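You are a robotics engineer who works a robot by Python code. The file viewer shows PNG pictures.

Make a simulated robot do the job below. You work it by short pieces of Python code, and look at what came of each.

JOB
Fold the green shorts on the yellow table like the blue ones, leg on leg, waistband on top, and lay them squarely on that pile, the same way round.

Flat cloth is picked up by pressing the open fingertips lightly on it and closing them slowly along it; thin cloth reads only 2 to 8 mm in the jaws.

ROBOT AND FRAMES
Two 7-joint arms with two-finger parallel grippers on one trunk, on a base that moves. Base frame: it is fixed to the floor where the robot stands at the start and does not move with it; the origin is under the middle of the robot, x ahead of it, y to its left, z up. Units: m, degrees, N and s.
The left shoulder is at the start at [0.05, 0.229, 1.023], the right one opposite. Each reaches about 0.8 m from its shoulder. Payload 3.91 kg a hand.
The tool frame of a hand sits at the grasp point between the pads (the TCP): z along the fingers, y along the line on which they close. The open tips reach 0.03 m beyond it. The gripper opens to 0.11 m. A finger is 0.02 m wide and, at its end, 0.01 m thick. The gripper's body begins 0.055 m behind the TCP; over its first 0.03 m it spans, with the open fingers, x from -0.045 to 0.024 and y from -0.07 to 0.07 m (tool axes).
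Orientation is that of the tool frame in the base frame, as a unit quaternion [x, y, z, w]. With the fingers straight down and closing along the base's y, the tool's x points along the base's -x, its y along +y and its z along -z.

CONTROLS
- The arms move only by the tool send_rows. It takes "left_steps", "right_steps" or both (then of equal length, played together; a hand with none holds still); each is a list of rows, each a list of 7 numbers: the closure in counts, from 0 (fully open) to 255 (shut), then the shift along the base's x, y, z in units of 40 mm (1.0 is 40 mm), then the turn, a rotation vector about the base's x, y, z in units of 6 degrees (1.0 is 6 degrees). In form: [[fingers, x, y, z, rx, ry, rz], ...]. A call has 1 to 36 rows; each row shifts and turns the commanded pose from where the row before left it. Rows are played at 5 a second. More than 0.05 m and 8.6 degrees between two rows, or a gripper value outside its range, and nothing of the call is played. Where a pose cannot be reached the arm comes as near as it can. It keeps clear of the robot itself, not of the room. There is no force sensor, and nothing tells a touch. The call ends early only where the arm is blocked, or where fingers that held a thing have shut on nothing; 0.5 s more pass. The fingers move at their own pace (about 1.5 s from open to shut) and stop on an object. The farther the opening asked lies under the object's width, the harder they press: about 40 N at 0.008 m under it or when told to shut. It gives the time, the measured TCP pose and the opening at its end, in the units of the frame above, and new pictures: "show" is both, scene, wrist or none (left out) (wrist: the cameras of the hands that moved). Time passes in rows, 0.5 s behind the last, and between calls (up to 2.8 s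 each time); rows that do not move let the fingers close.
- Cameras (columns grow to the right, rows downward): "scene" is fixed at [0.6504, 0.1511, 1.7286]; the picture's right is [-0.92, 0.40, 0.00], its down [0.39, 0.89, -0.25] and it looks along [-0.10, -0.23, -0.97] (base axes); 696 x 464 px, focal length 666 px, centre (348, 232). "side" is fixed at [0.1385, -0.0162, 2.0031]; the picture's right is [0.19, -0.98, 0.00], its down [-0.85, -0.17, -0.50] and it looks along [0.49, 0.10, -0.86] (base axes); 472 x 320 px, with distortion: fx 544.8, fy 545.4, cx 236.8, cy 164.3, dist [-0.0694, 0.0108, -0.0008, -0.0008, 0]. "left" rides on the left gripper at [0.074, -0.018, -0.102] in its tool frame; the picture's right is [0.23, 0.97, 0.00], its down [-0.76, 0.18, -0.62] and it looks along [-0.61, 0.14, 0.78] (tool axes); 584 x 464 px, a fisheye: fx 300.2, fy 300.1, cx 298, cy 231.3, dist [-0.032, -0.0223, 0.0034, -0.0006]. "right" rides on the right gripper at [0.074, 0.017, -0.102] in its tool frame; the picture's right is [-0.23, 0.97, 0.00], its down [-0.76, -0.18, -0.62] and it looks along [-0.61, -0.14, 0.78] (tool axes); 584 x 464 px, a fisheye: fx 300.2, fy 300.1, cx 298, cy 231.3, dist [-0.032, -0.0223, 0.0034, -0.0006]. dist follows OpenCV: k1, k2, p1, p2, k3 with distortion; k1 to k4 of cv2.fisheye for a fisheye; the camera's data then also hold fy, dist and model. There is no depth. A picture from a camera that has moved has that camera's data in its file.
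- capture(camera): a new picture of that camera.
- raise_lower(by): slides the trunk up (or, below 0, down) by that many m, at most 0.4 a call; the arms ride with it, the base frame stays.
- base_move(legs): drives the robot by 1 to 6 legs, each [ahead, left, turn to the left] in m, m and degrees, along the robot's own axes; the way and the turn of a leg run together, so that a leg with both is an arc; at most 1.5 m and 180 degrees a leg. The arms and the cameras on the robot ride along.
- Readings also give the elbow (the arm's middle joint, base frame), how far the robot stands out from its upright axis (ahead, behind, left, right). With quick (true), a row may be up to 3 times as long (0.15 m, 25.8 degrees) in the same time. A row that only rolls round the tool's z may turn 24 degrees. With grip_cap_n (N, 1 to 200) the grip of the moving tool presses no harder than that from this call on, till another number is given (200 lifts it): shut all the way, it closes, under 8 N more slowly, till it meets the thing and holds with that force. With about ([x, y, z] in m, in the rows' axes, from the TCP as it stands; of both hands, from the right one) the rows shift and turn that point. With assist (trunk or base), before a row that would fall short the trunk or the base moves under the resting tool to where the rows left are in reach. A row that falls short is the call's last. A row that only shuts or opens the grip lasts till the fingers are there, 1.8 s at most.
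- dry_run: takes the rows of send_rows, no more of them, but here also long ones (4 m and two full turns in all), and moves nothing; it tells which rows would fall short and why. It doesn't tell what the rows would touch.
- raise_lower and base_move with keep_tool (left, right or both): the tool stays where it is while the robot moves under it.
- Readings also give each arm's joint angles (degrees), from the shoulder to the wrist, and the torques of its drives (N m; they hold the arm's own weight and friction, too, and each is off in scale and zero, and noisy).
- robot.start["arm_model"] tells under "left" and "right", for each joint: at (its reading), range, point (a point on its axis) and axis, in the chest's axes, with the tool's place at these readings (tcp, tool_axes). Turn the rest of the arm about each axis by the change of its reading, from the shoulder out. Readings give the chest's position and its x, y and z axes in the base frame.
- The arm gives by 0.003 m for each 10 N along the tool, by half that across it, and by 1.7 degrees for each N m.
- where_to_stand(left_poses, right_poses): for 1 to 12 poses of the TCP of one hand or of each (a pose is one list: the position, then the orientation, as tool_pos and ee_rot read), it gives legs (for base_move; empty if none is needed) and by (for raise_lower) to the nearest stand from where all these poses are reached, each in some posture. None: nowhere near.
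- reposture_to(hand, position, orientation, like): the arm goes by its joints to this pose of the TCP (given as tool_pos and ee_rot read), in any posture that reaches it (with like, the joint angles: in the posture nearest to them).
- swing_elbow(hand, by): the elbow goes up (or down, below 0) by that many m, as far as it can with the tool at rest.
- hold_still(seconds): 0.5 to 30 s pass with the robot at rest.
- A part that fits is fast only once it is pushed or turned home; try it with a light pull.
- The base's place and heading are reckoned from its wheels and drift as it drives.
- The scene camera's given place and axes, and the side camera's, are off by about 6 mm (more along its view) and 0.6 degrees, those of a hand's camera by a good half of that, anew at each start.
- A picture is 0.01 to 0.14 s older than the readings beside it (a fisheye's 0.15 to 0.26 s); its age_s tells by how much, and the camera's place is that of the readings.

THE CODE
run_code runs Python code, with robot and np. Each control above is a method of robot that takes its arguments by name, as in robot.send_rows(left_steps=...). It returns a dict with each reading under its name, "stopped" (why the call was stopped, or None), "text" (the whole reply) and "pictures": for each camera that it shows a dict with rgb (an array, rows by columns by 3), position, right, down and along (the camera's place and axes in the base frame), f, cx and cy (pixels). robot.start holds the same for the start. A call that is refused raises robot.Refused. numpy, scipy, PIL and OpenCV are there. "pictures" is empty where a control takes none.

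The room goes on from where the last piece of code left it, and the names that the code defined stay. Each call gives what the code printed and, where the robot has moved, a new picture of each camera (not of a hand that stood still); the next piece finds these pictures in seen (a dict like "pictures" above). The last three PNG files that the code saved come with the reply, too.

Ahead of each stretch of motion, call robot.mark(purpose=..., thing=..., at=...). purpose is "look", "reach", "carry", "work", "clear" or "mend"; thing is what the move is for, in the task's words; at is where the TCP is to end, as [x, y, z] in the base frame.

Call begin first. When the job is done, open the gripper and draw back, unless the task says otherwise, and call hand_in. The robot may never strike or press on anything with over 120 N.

Request:
begin()

```text
The code runs in /workdir/runs/start0.
time_s: 0.0
left_tool_pos: [0.411, 0.2437, 1.0976]
left_ee_rot: [-0.003, 1.0, 0.001, 0.003]
left_grip_width: 0.1102
left_joint angles: [150.2, 42.3, -124.3, 93.5, 131.1, -99.2, 41.6]
left_joint torques: [11.53, -1.82, 3.43, -4.86, -0.07, -0.16, 0.1]
left_elbow: [0.179, 0.426, 1.226]
right_tool_pos: [0.3319, -0.1117, 1.0995]
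right_ee_rot: [0.0, 1.0, -0.002, -0.001]
right_grip_width: 0.1102
right_joint angles: [143.8, 33.1, -102.9, 104.3, -42.8, 97.3, -111.1]
right_joint torques: [9.98, -1.2, 4.42, -3.62, 0.13, -0.18, 0.05]
right_elbow: [0.2131, -0.382, 1.2381]
trunk travel left (down, up): [-0.243, 0.26]
robot x, y, heading: [-0.0007, -0.0005, 0.2]
stands out: [0.46, 0.3, 0.5, 0.45]
chest position: [-0.0001, 0.0002, 1.0228]
chest axes: [[1.0, 0.0, 0.0], [0.0, 1.0, 0.0], [0.0, 0.0, 1.0]]
at 0 s; pictures: scene, right, left, side
```

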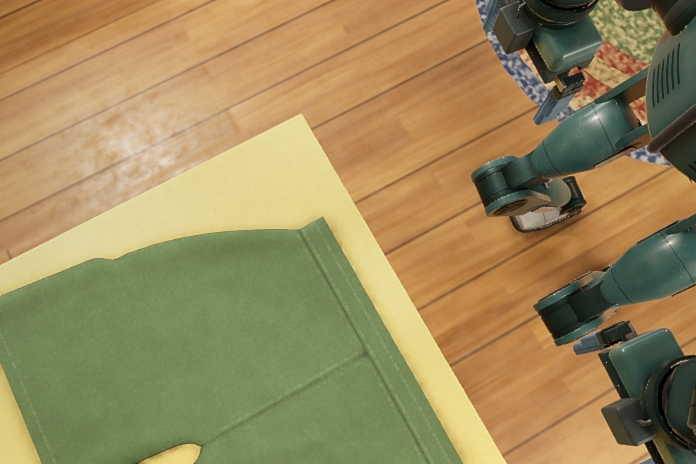

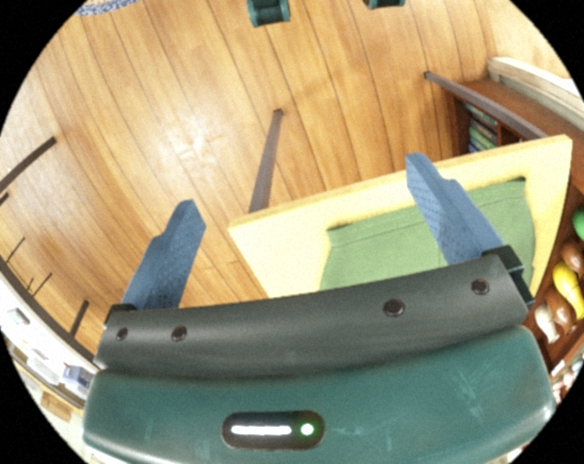

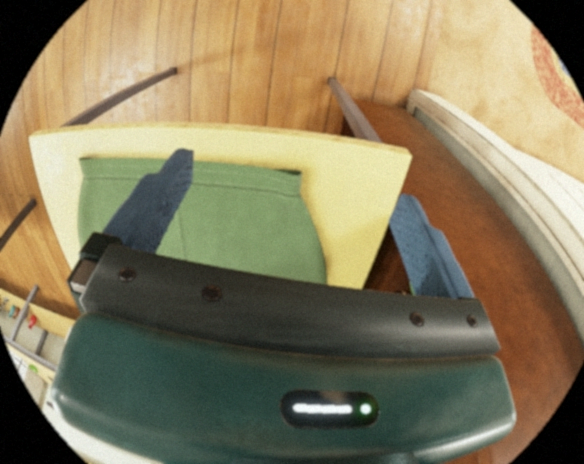

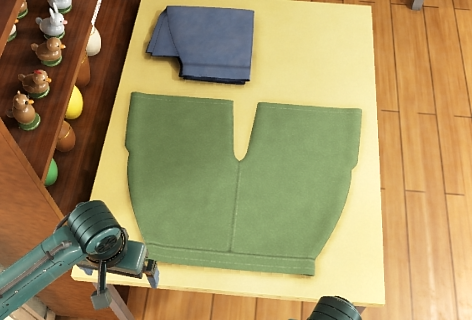

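```python
import numpy as np, cv2
from PIL import Image
print(robot.start.keys())
for k,p in robot.start['pictures'].items():
    print(k,{a:(b if a!='rgb' else b.shape) for a,b in p.items()})
print(robot.start['arm_model'])
print(robot.start['text'])
S=robot.start['pictures']
def save(img,name,scale=1,box=None):
    if box is not None:
        x0,y0,x1,y1=box; img=img[y0:y1,x0:x1]
    Image.fromarray(cv2.resize(np.ascontiguousarray(img),None,fx=scale,fy=scale,interpolation=cv2.INTER_CUBIC)).save(name)
save(S['side']['rgb'],'a.png',3)
save(S['side']['rgb'],'b.png',8,(130,0,280,100))
```

```text
dict_keys(['stopped', 'text', 'time_s', 'left_tool_pos', 'left_ee_rot', 'left_grip_width', 'left_joint angles', 'left_joint torques', 'left_elbow', 'right_tool_pos', 'right_ee_rot', 'right_grip_width', 'right_joint angles', 'right_joint torques', 'right_elbow', 'trunk travel left (down, up)', 'robot x, y, heading', 'stands out', 'chest position', 'chest axes', 'pictures', 'arm_model'])
scene {'position': array([0.6504, 0.1511, 1.7286]), 'right': array([-0.9164,  0.4003,  0.    ]), 'down': array([ 0.3874,  0.8869, -0.2515]), 'along': array([-0.1007, -0.2304, -0.9679]), 'f': 666.3, 'cx': 348.0, 'cy': 232.0, 'age_s': 0.043, 'rgb': (464, 696, 3)}
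right {'position': array([ 0.259 , -0.0946,  1.2024]), 'right': array([ 0.228 ,  0.9736, -0.0045]), 'down': array([ 0.7627, -0.1758,  0.6223]), 'along': array([ 0.6051, -0.1454, -0.7827]), 'f': 300.2, 'cx': 298.0, 'cy': 231.3, 'fy': 300.1, 'dist': array([-0.032 , -0.0223,  0.0034, -0.0006]), 'model': 'fisheye', 'age_s': 0.177, 'rgb': (464, 584, 3)}
left {'position': array([0.3373, 0.2267, 1.199 ]), 'right': array([-0.2331,  0.9724,  0.0012]), 'down': array([0.7571, 0.1808, 0.6277]), 'along': array([ 0.6103,  0.1472, -0.7783]), 'f': 300.2, 'cx': 298.0, 'cy': 231.3, 'fy': 300.1, 'dist': array([-0.032 , -0.0223,  0.0034, -0.0006]), 'model': 'fisheye', 'age_s': 0.23, 'rgb': (464, 584, 3)}
side {'position': array([ 0.1385, -0.0162,  2.0031]), 'right': array([ 0.1927, -0.9813,  0.    ]), 'down': array([-0.8486, -0.1667, -0.502 ]), 'along': array([ 0.4926,  0.0968, -0.8648]), 'f': 544.8, 'cx': 236.8, 'cy': 164.3, 'fy': 545.4, 'dist': array([-0.0694,  0.0108, -0.0008, -0.0008,  0.    ]), 'model': 'radial', 'age_s': 0.047, 'rgb': (320, 472, 3)}
{'left': {'at': [150.21, 42.33, -124.35, 93.48, 131.1, -99.22, 41.61], 'range': [[-66.0, 170.0], [-23.0, 147.0], [-147.0, 147.0], [2.0, 144.0], [-164.0, 164.0], [-115.0, 115.0], [-172.0, 172.0]], 'point': [[0.05, 0.1646, 0.0], [0.05, 0.229, 0.0], [0.0842, 0.2916, 0.0597], [0.1792, 0.4255, 0.2029], [0.2587, 0.3758, 0.2316], [0.4101, 0.2432, 0.2649], [0.4104, 0.2433, 0.2099]], 'axis': [[0.0, -1.0, 0.0], [-0.8679, 0.0, 0.4968], [-0.3673, -0.6734, -0.6416], [0.5278, 0.4171, -0.7399], [-0.7422, 0.6501, -0.1629], [-0.6582, -0.7528, -0.0054], [-0.0056, -0.0023, 1.0]], 'slides': [False, False, False, False, False, False, False], 'tcp': [0.4112, 0.2436, 0.0749], 'tool_axes': [[-1.0, -0.0078, -0.0056], [-0.0078, 1.0, 0.0023], [0.0056, 0.0023, -1.0]]},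 'right': {'at': [143.82, 33.13, -102.87, 104.31, -42.75, 97.28, -111.11], 'range': [[-66.0, 170.0], [-23.0, 147.0], [-147.0, 147.0], [2.0, 144.0], [-164.0, 164.0], [-115.0, 115.0], [-172.0, 172.0]], 'point': [[0.05, -0.1646, 0.0], [0.05, -0.229, 0.0], [0.096, -0.2798, 0.0629], [0.2131, -0.3821, 0.2155], [0.2594, -0.2998, 0.2418], [0.3322, -0.1108, 0.2667], [0.3321, -0.1111, 0.2117]], 'axis': [[0.0, -1.0, 0.0], [0.8071, 0.0, -0.5904], [0.4944, -0.5466, 0.6759], [-0.7149, 0.1866, 0.6738], [0.3568, 0.9261, 0.1221], [-0.9331, 0.3595, 0.0001], [-0.0018, -0.0042, -1.0]], 'slides': [False, False, False, False, False, False, False], 'tcp': [0.3319, -0.1116, 0.0767], 'tool_axes': [[-1.0, -0.0008, 0.0018], [-0.0008, 1.0, -0.0042], [-0.0018, -0.0042, -1.0]]}}
time_s: 0.0
left_tool_pos: [0.411, 0.2437, 1.0976]
left_ee_rot: [-0.003, 1.0, 0.001, 0.003]
left_grip_width: 0.1102
left_joint angles: [150.2, 42.3, -124.3, 93.5, 131.1, -99.2, 41.6]
left_joint torques: [11.53, -1.82, 3.43, -4.86, -0.07, -0.16, 0.1]
left_elbow: [0.179, 0.426, 1.226]
right_tool_pos: [0.3319, -0.1117, 1.0995]
right_ee_rot: [0.0, 1.0, -0.002, -0.001]
right_grip_width: 0.1102
right_joint angles: [143.8, 33.1, -102.9, 104.3, -42.8, 97.3, -111.1]
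right_joint torques: [9.98, -1.2, 4.42, -3.62, 0.13, -0.18, 0.05]
right_elbow: [0.2131, -0.382, 1.2381]
trunk travel left (down, up): [-0.243, 0.26]
robot x, y, heading: [-0.0007, -0.0005, 0.2]
stands out: [0.46, 0.3, 0.5, 0.45]
chest position: [-0.0001, 0.0002, 1.0228]
chest axes: [[1.0, 0.0, 0.0], [0.0, 1.0, 0.0], [0.0, 0.0, 1.0]]
at 0 s; pictures: a.png, b.png
```

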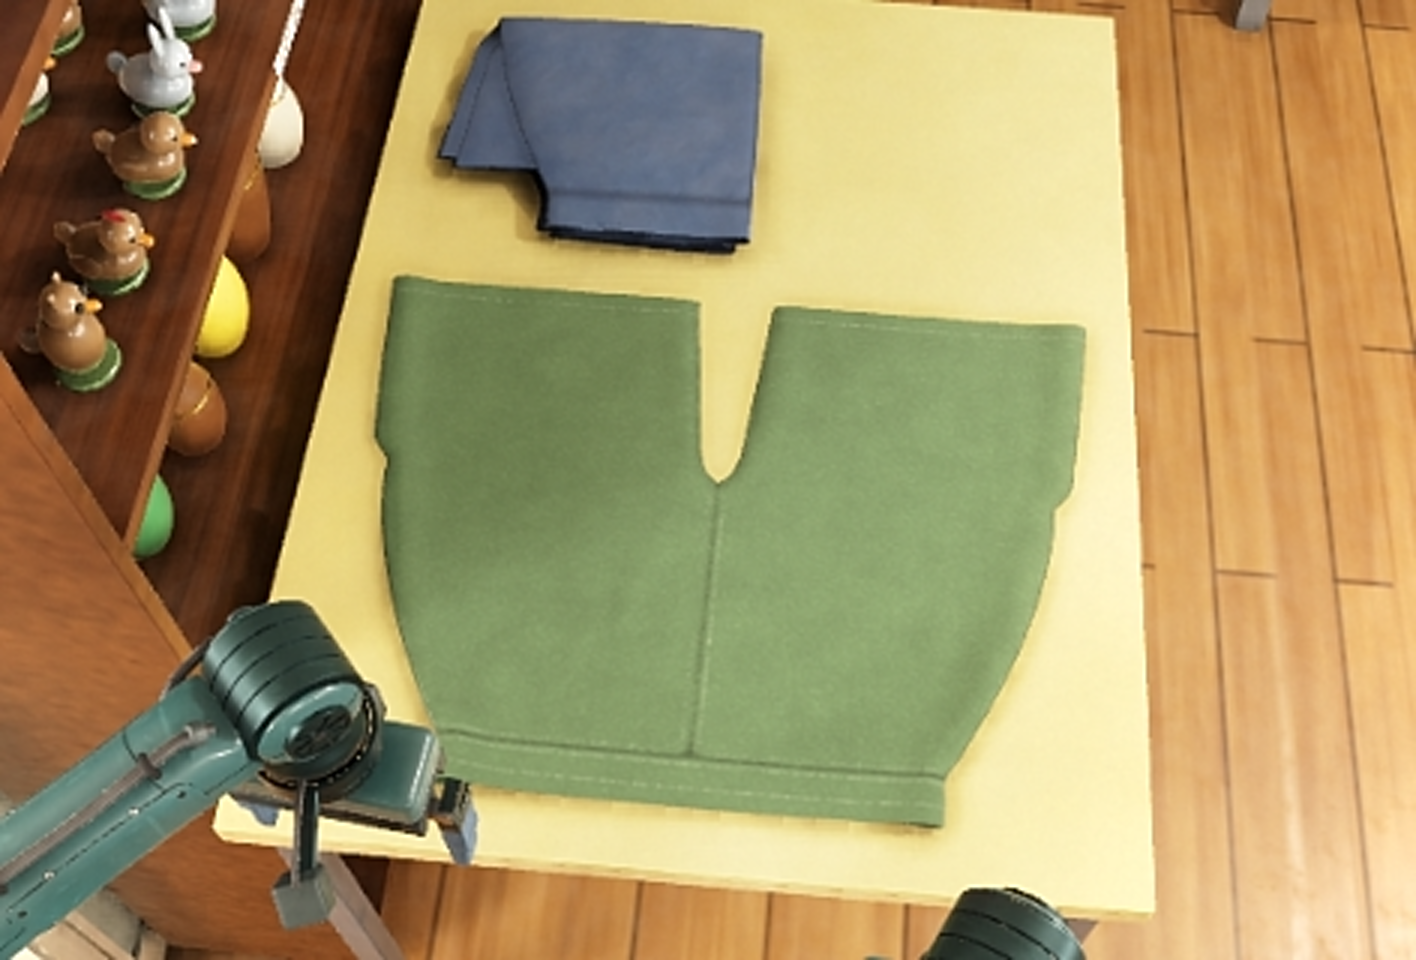

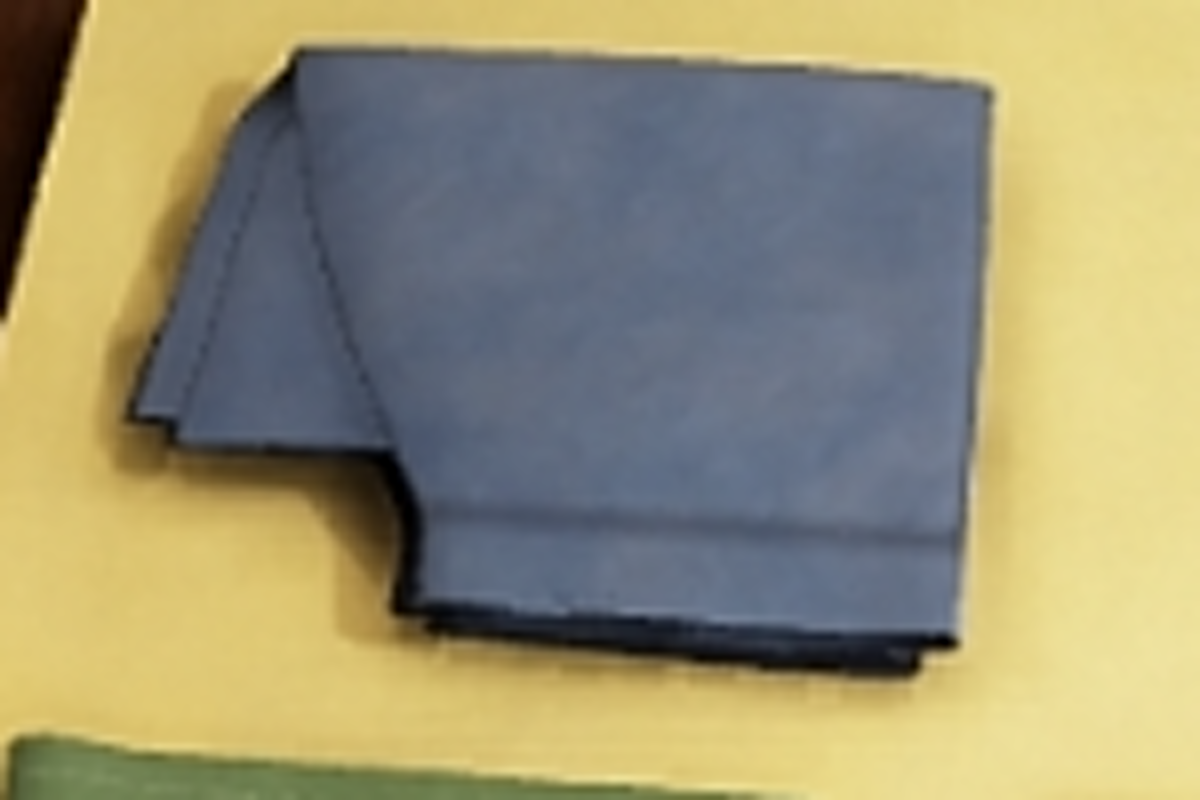

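```python
def Rm(p): return np.stack([p['right'],p['down'],p['along']],1).astype(float)
def Km(p): return np.array([[p['f'],0,p['cx']],[0,p.get('fy',p['f']),p['cy']],[0,0,1.]])
def ray(p,uv):
    uv=np.array(uv,float).reshape(-1,1,2)
    m=p.get('model')
    if m=='fisheye': n=cv2.fisheye.undistortPoints(uv,Km(p),np.array(p['dist'],float))
    elif m: n=cv2.undistortPoints(uv,Km(p),np.array(p['dist'],float))
    else: n=cv2.undistortPoints(uv,Km(p),None)
    n=n.reshape(-1,2); d=np.c_[n,np.ones(len(n))]@Rm(p).T
    return d/np.linalg.norm(d,axis=1,keepdims=True)
def onz(p,uv,z):
    d=ray(p,uv); o=np.array(p['position']); t=(z-o[2])/d[:,2]
    return o+d*t[:,None]
def proj(p,P):
    P=np.array(P,float).reshape(-1,3); c=(P-p['position'])@Rm(p)
    m=p.get('model')
    if m=='fisheye':
        r=np.hypot(c[:,0],c[:,1]); th=np.arctan2(r,c[:,2]); k=p['dist']
        td=th*(1+k[0]*th**2+k[1]*th**4+k[2]*th**6+k[3]*th**8); s=td/np.maximum(r,1e-9)
        u=np.c_[p['f']*c[:,0]*s+p['cx'],p['fy']*c[:,1]*s+p['cy']]
        u[th>1.45]=-999
        return u
    x=c[:,0]/c[:,2];y=c[:,1]/c[:,2]
    if m:
        k1,k2,p1,p2,k3=p['dist'];r2=x*x+y*y;f=1+k1*r2+k2*r2**2+k3*r2**3
        x,y=x*f+2*p1*x*y+p2*(r2+2*x*x),y*f+p1*(r2+2*y*y)+2*p2*x*y
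    return np.c_[p['f']*x+p['cx'],p.get('fy',p['f'])*y+p['cy']]
def tri(obs):
    A=np.zeros((3,3));b=np.zeros(3);L=[]
    for p,uv in obs:
        d=ray(p,uv)[0];M=np.eye(3)-np.outer(d,d);A+=M;b+=M@p['position'];L.append((M,p['position']))
    X=np.linalg.solve(A,b)
    return X.round(4),[round(float(np.linalg.norm(M@(X-o))),4) for M,o in L]
def top(p,z,xr=(0.45,1.5),yr=(-0.35,0.65),res=0.001,grid=True):
    xs=np.arange(xr[1],xr[0],-res);ys=np.arange(yr[1],yr[0],-res)
    X,Y=np.meshgrid(xs,ys,indexing='ij')
    u=proj(p,np.c_[X.ravel(),Y.ravel(),np.full(X.size,z)]).reshape(len(xs),len(ys),2).astype(np.float32)
    im=cv2.remap(np.ascontiguousarray(p['rgb']),u[...,0],u[...,1],cv2.INTER_CUBIC)
    if grid:
        ov=im.copy()
        for x in np.arange(np.ceil(xr[0]*10)/10,xr[1],0.1):
            r=int(round((xr[1]-x)/res));cv2.line(ov,(0,r),(im.shape[1],r),(255,0,0),1);cv2.putText(im,'%.1f'%x,(2,r-2),0,0.45,(255,255,255),1);cv2.putText(ov,'%.1f'%x,(2,r-2),0,0.45,(255,255,255),1)
        for y in np.arange(np.ceil(yr[0]*10)/10,yr[1],0.1):
            c=int(round((yr[1]-y)/res));cv2.line(ov,(c,0),(c,im.shape[0]),(255,0,0),1);cv2.putText(im,'%.1f'%y,(c+2,12),0,0.45,(255,255,255),1);cv2.putText(ov,'%.1f'%y,(c+2,12),0,0.45,(255,255,255),1)
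        im=cv2.addWeighted(im,0.65,ov,0.35,0)
    return im
print(tri([(S['scene'],(302,114)),(S['side'],(384.3,303.5))]))
print(tri([(S['scene'],(323,217)),(S['side'],(314,275))]))
print(tri([(S['scene'],(201,445)),(S['side'],(239,161))]))
print(tri([(S['scene'],(302,114)),(S['side'],(384.3,303.5)),(S['left'],(29,135)),(S['right'],(228,228))]))
print(tri([(S['scene'],(323,217)),(S['side'],(314,275)),(S['left'],(80,158)),(S['right'],(327,228))]))
print(tri([(S['side'],(71,276)),(S['left'],(412,156)),(S['right'],(572,139))]))
save(S['left']['rgb'],'a.png',2);save(S['right']['rgb'],'b.png',2);save(S['scene']['rgb'],'c.png',2)
```

```text
(array([ 0.5414, -0.2804,  0.7728]), [0.0018, 0.0018])
(array([ 0.5769, -0.1123,  0.7788]), [0.0015, 0.0015])
(array([0.8588, 0.1189, 0.7583]), [0.0005, 0.0005])
(array([ 0.5396, -0.2799,  0.7908]), [0.009, 0.0034, 0.0014, 0.0094])
(array([ 0.5761, -0.1135,  0.7959]), [0.0073, 0.0045, 0.0037, 0.0064])
(array([0.4657, 0.4394, 0.7913]), [0.0044, 0.0039, 0.0009])
at 0 s; pictures: a.png, b.png, c.png
```

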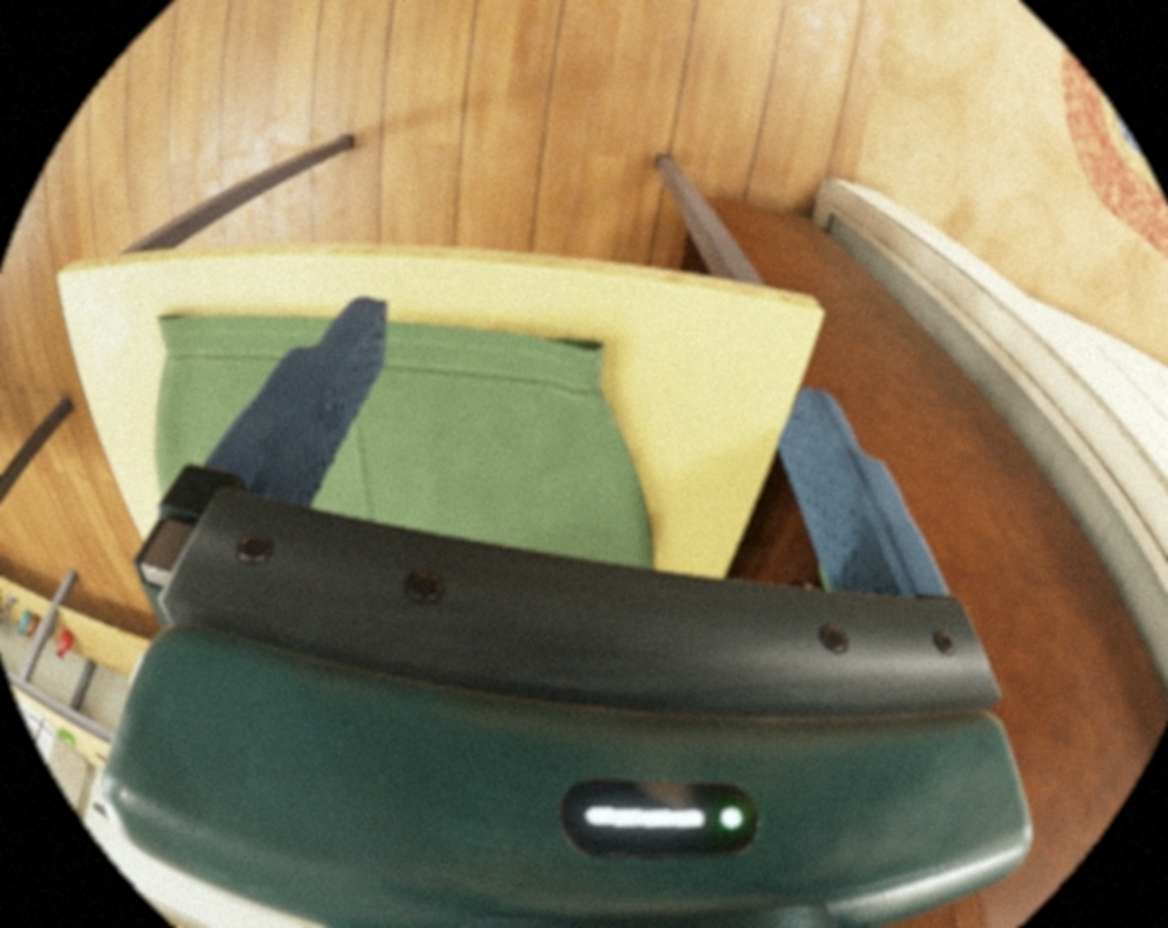

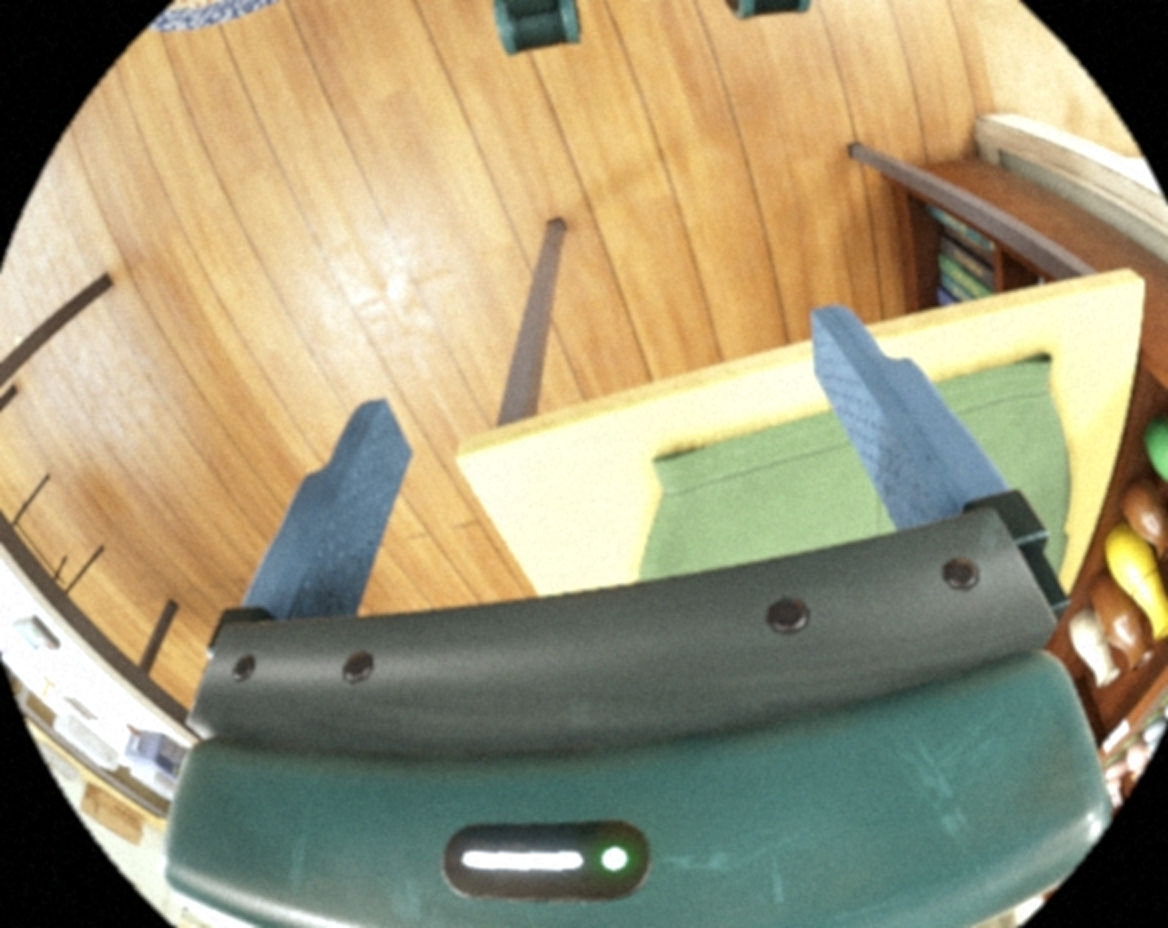

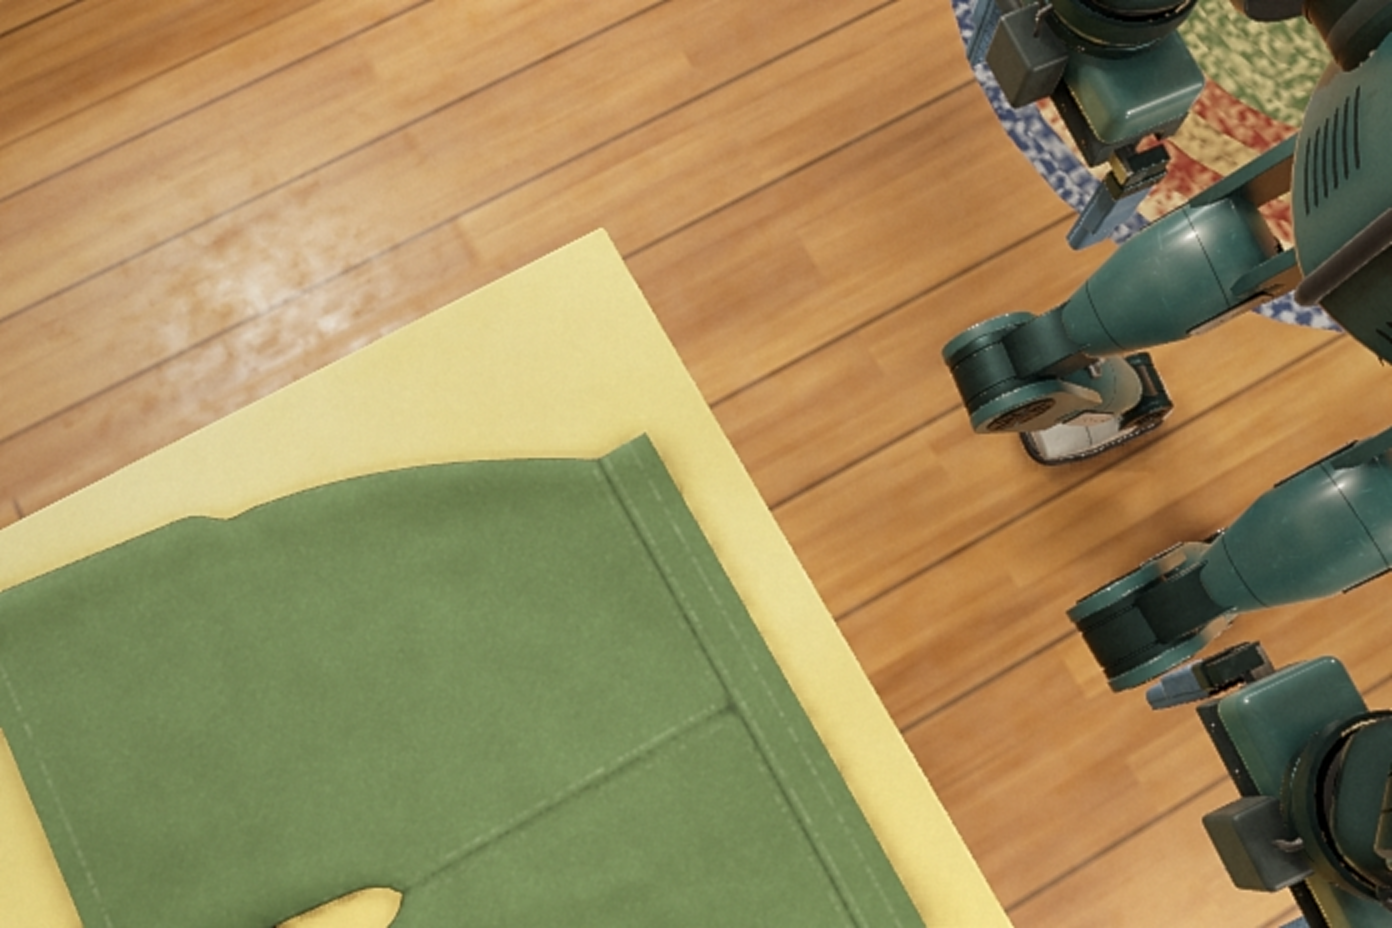

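```python
from scipy.optimize import least_squares
from scipy.spatial.transform import Rotation as Rot
def adj(p,v):
    q=dict(p);R=Rot.from_rotvec(v[3:6]).as_matrix()
    q['position']=np.array(p['position'])+v[:3]
    for k in('right','down','along'):q[k]=R@np.array(p[k])
    return q
# point: (dz above table or None, obs)
pts={
'tNR':(0,{'scene':(302,113.8),'side':(384.3,303.5),'left':(29,135.5),'right':(228.5,229.5)}),
'tNL':(0,{'side':(71.3,276),'left':(411.5,156),'right':(572,140)}),
'wR':(0.008,{'scene':(323.3,216.6),'side':(314,275),'left':(80.3,159),'right':(327,230)}),
'wRb':(0.006,{'scene':(299,229.5),'side':(315,258.3),'left':(83,178.5),'right':(331,247)}),
'wL':(0.008,{'left':(301,174),'right':(525.5,180)}),
'cr':(0.005,{'scene':(201,445),'side':(239,161)}),
'wC':(0.008,{'scene':(365,354),'side':(230.5,251)}),
'nR':(0.005,{'scene':(115,259.3),'side':(351.3,170)}),
}
cams=['scene','side','left','right']
def bundle(pts,S,cams,sig,z0=0.785):
    names=list(pts)
    x0=np.r_[np.zeros(6*len(cams)),z0,np.concatenate([np.r_[onz(S[list(pts[n][1])[0]],list(pts[n][1].values())[0],z0)[0,:2],z0] for n in names])]
    def f(x):
        r=[];C={}
        for i,c in enumerate(cams):
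            v=x[6*i:6*i+6];C[c]=adj(S[c],v);r+=list(v[:3]/sig[c][0])+list(v[3:]/np.radians(sig[c][1]))
        zt=x[6*len(cams)];P=x[6*len(cams)+1:].reshape(-1,3)
        for n,X in zip(names,P):
            dz,o=pts[n]
            if dz is not None:r.append((X[2]-zt-dz)/(0.003 if dz else 0.0005))
            for c,uv in o.items(): r+=list((proj(C[c],X)[0]-np.array(uv)-0.0)/0.8)
        return np.array(r)
    s=least_squares(f,x0);cov=np.linalg.inv(s.jac.T@s.jac);k=6*len(cams)
    print('zt',s.x[k],np.sqrt(cov[k,k]),'cost',s.cost)
    for n,X in zip(names,s.x[k+1:].reshape(-1,3)):print(n,X.round(4))
    for i,c in enumerate(cams):print(c,(s.x[6*i:6*i+3]*1000).round(1),np.degrees(s.x[6*i+3:6*i+6]).round(2))
    return {c:s.x[6*i:6*i+6] for i,c in enumerate(cams)},s.x[k]
sig={'scene':(0.005,0.4),'side':(0.005,0.4),'left':(0.003,0.3),'right':(0.003,0.3)}
V,zt=bundle(pts,S,cams,sig)
sideA=adj(S['side'],V['side']);sceneA=adj(S['scene'],V['scene'])
Image.fromarray(top(sideA,zt+0.005)).save('a.png')
Image.fromarray(top(sceneA,zt+0.005)).save('b.png')
```

```text
zt 0.7963637272384269 0.004652598063516533 cost 10.579746608965129
tNR [ 0.5406 -0.282   0.7963]
tNL [0.4673 0.4349 0.7963]
wR [ 0.5754 -0.1158  0.8041]
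wRb [ 0.6153 -0.1135  0.804 ]
wL [0.5385 0.2776 0.807 ]
cr [0.8456 0.1096 0.8006]
wC [0.5982 0.0859 0.803 ]
nR [ 0.8717 -0.1765  0.8013]
scene [-1.1 -4.2 -1. ] [-0.46  0.17  0.28]
side [-0.5 -0.8  4. ] [-0.05 -0.26 -0.22]
left [-0.8 -1.4  1.2] [-0.16  0.05 -0.08]
right [ 1.4  3.2 -2.3] [ 0.1 -0.   0.1]
at 0 s; pictures: a.png, b.png
```

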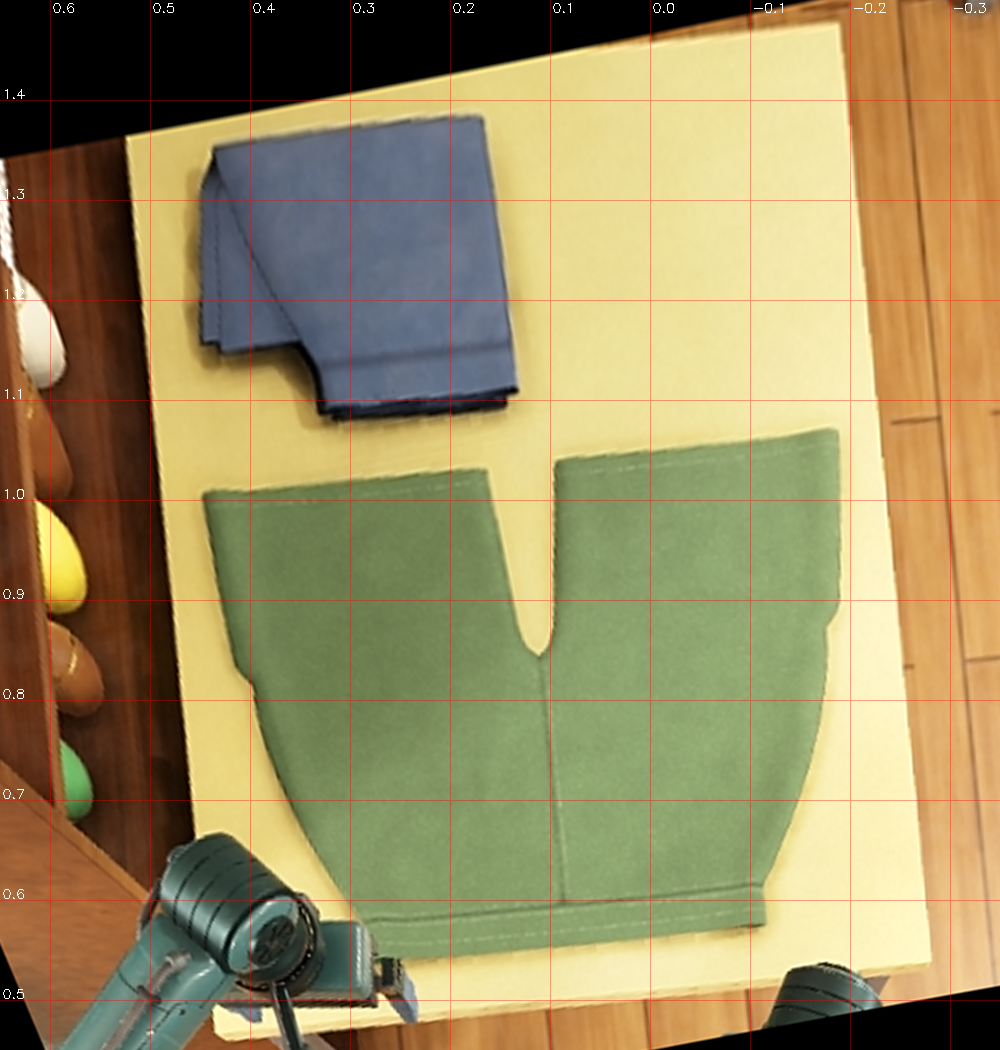

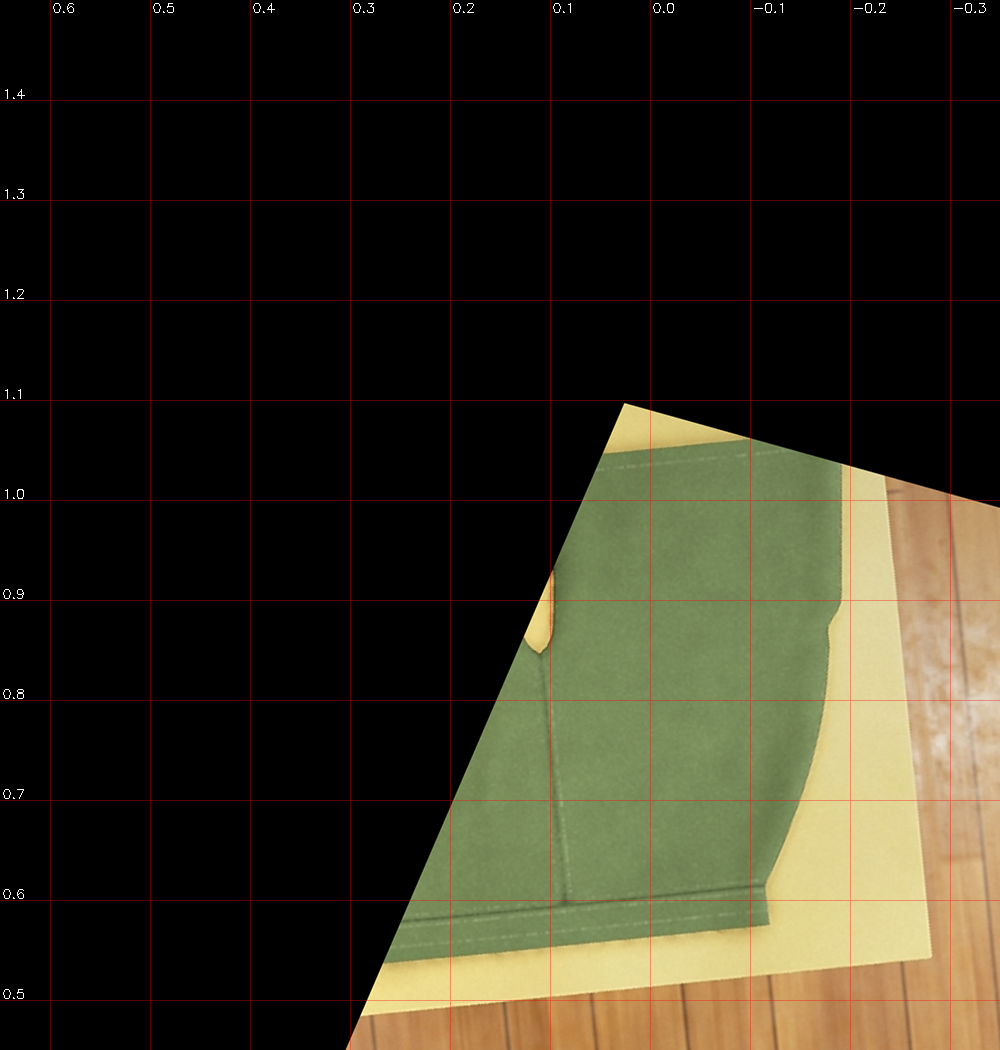

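```python
leftA=adj(S['left'],V['left']);rightA=adj(S['right'],V['right'])
O=np.array([0.5406,-0.282]);d=np.array([0.4673,0.4349])-O
TH=np.arctan2(-d[0],d[1]);print('table yaw',np.degrees(TH),'width',np.linalg.norm(d))
U=np.array([np.cos(TH),np.sin(TH)]);W=np.array([-np.sin(TH),np.cos(TH)])
def T(P):
    P=np.array(P,float).reshape(-1,3);return np.c_[(P[:,:2]-O)@U,(P[:,:2]-O)@W,P[:,2]].round(4)
def B(u,v,z): return np.r_[O+u*U+v*W,z]
print('knee',tri([(sceneA,(480,190)),(rightA,(268,22))]))
for z in(0.6,0.7,0.8,0.9,1.0):print('pelvis',z,onz(sceneA,[(648,100),(648,140),(655,60)],z).round(3).tolist())
print('foot',onz(sceneA,[(525,230),(585,205)],0.02))
print('leg feet',T(onz(rightA,[(278,111),(426,74)],0)),T(onz(leftA,[(176,70),(331,79)],0)))
print('other legs right cam',onz(rightA,[(54,139),(8,195),(86,301),(51,274),(24,238)],0).round(2), onz(leftA,[(34,200),(37,286)],0).round(2))
print('side grey leg',onz(sideA,[(415,10)],0),T(onz(sideA,[(415,10)],0)))
print('shelf foot',T(onz(leftA,[(347,98),(408,108)],0)),T(onz(rightA,[(448,85)],0)),T(onz(sideA,[(127,314)],0)))
print('far corner',T(onz(sideA,[(371,5.5)],zt)))
for z in (0.8,1.0,1.2,1.4): print(z,T(onz(sideA,[(0,118),(45,185),(62,218),(82,60),(95,10)],z)).tolist())
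save(S['scene']['rgb'],'a.png',4,(446,0,696,300))
save(S['right']['rgb'],'b.png',5,(0,100,160,440))
save(S['left']['rgb'],'c.png',6,(0,170,130,420))
```

```text
table yaw 5.837964349763242 width 0.7206375649381594
knee (array([ 0.2065, -0.1625,  0.3657]), [0.0007, 0.0007])
pelvis 0.6 [[-0.08, -0.144, 0.6], [-0.04, -0.075, 0.6], [-0.134, -0.211, 0.6]]
pelvis 0.7 [[-0.016, -0.118, 0.7], [0.021, -0.055, 0.7], [-0.064, -0.179, 0.7]]
pelvis 0.8 [[0.049, -0.093, 0.8], [0.082, -0.035, 0.8], [0.005, -0.147, 0.8]]
pelvis 0.9 [[0.114, -0.067, 0.9], [0.143, -0.016, 0.9], [0.075, -0.116, 0.9]]
pelvis 1.0 [[0.179, -0.041, 1.0], [0.204, 0.004, 1.0], [0.144, -0.084, 1.0]]
foot [[ 0.03442306 -0.09402516  0.02      ]
 [-0.14527183 -0.09223284  0.02      ]]
leg feet [[0.0244 0.0313 0.    ]
 [0.0273 0.6745 0.    ]] [[0.0309 0.0437 0.    ]
 [0.0266 0.6782 0.    ]]
other legs right cam [[ 0.25 -1.48  0.  ]
 [ 0.36 -2.37  0.  ]
 [ 1.53 -2.27  0.  ]
 [ 1.17 -2.48  0.  ]
 [ 0.75 -2.52  0.  ]] [[ 1.43 -1.37  0.  ]
 [ 2.55 -1.91  0.  ]]
side grey leg [[ 2.3832753  -0.53340383  0.        ]] [[ 1.8075 -0.4375  0.    ]]
shelf foot [[0.0955 0.7558 0.    ]
 [0.0811 1.0233 0.    ]] [[0.0927 0.7711 0.    ]] [[0.1231 0.7531 0.    ]]
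far corner [[ 0.9475 -0.0047  0.7964]]
0.8 [[0.4198, 1.0231, 0.8], [0.2278, 0.8429, 0.8], [0.1421, 0.7769, 0.8], [0.6419, 0.8452, 0.8], [0.8459, 0.8532, 0.8]]
1.0 [[0.2883, 0.904, 1.0], [0.1282, 0.7537, 1.0], [0.0566, 0.6986, 1.0], [0.4737, 0.7556, 1.0], [0.6439, 0.7623, 1.0]]
1.2 [[0.1569, 0.785, 1.2], [0.0285, 0.6645, 1.2], [-0.0288, 0.6204, 1.2], [0.3054, 0.6661, 1.2], [0.4418, 0.6714, 1.2]]
1.4 [[0.0255, 0.6659, 1.4], [-0.0711, 0.5753, 1.4], [-0.1142, 0.5421, 1.4], [0.1372, 0.5765, 1.4], [0.2398, 0.5805, 1.4]]
at 0 s; pictures: a.png, b.png, c.png
```

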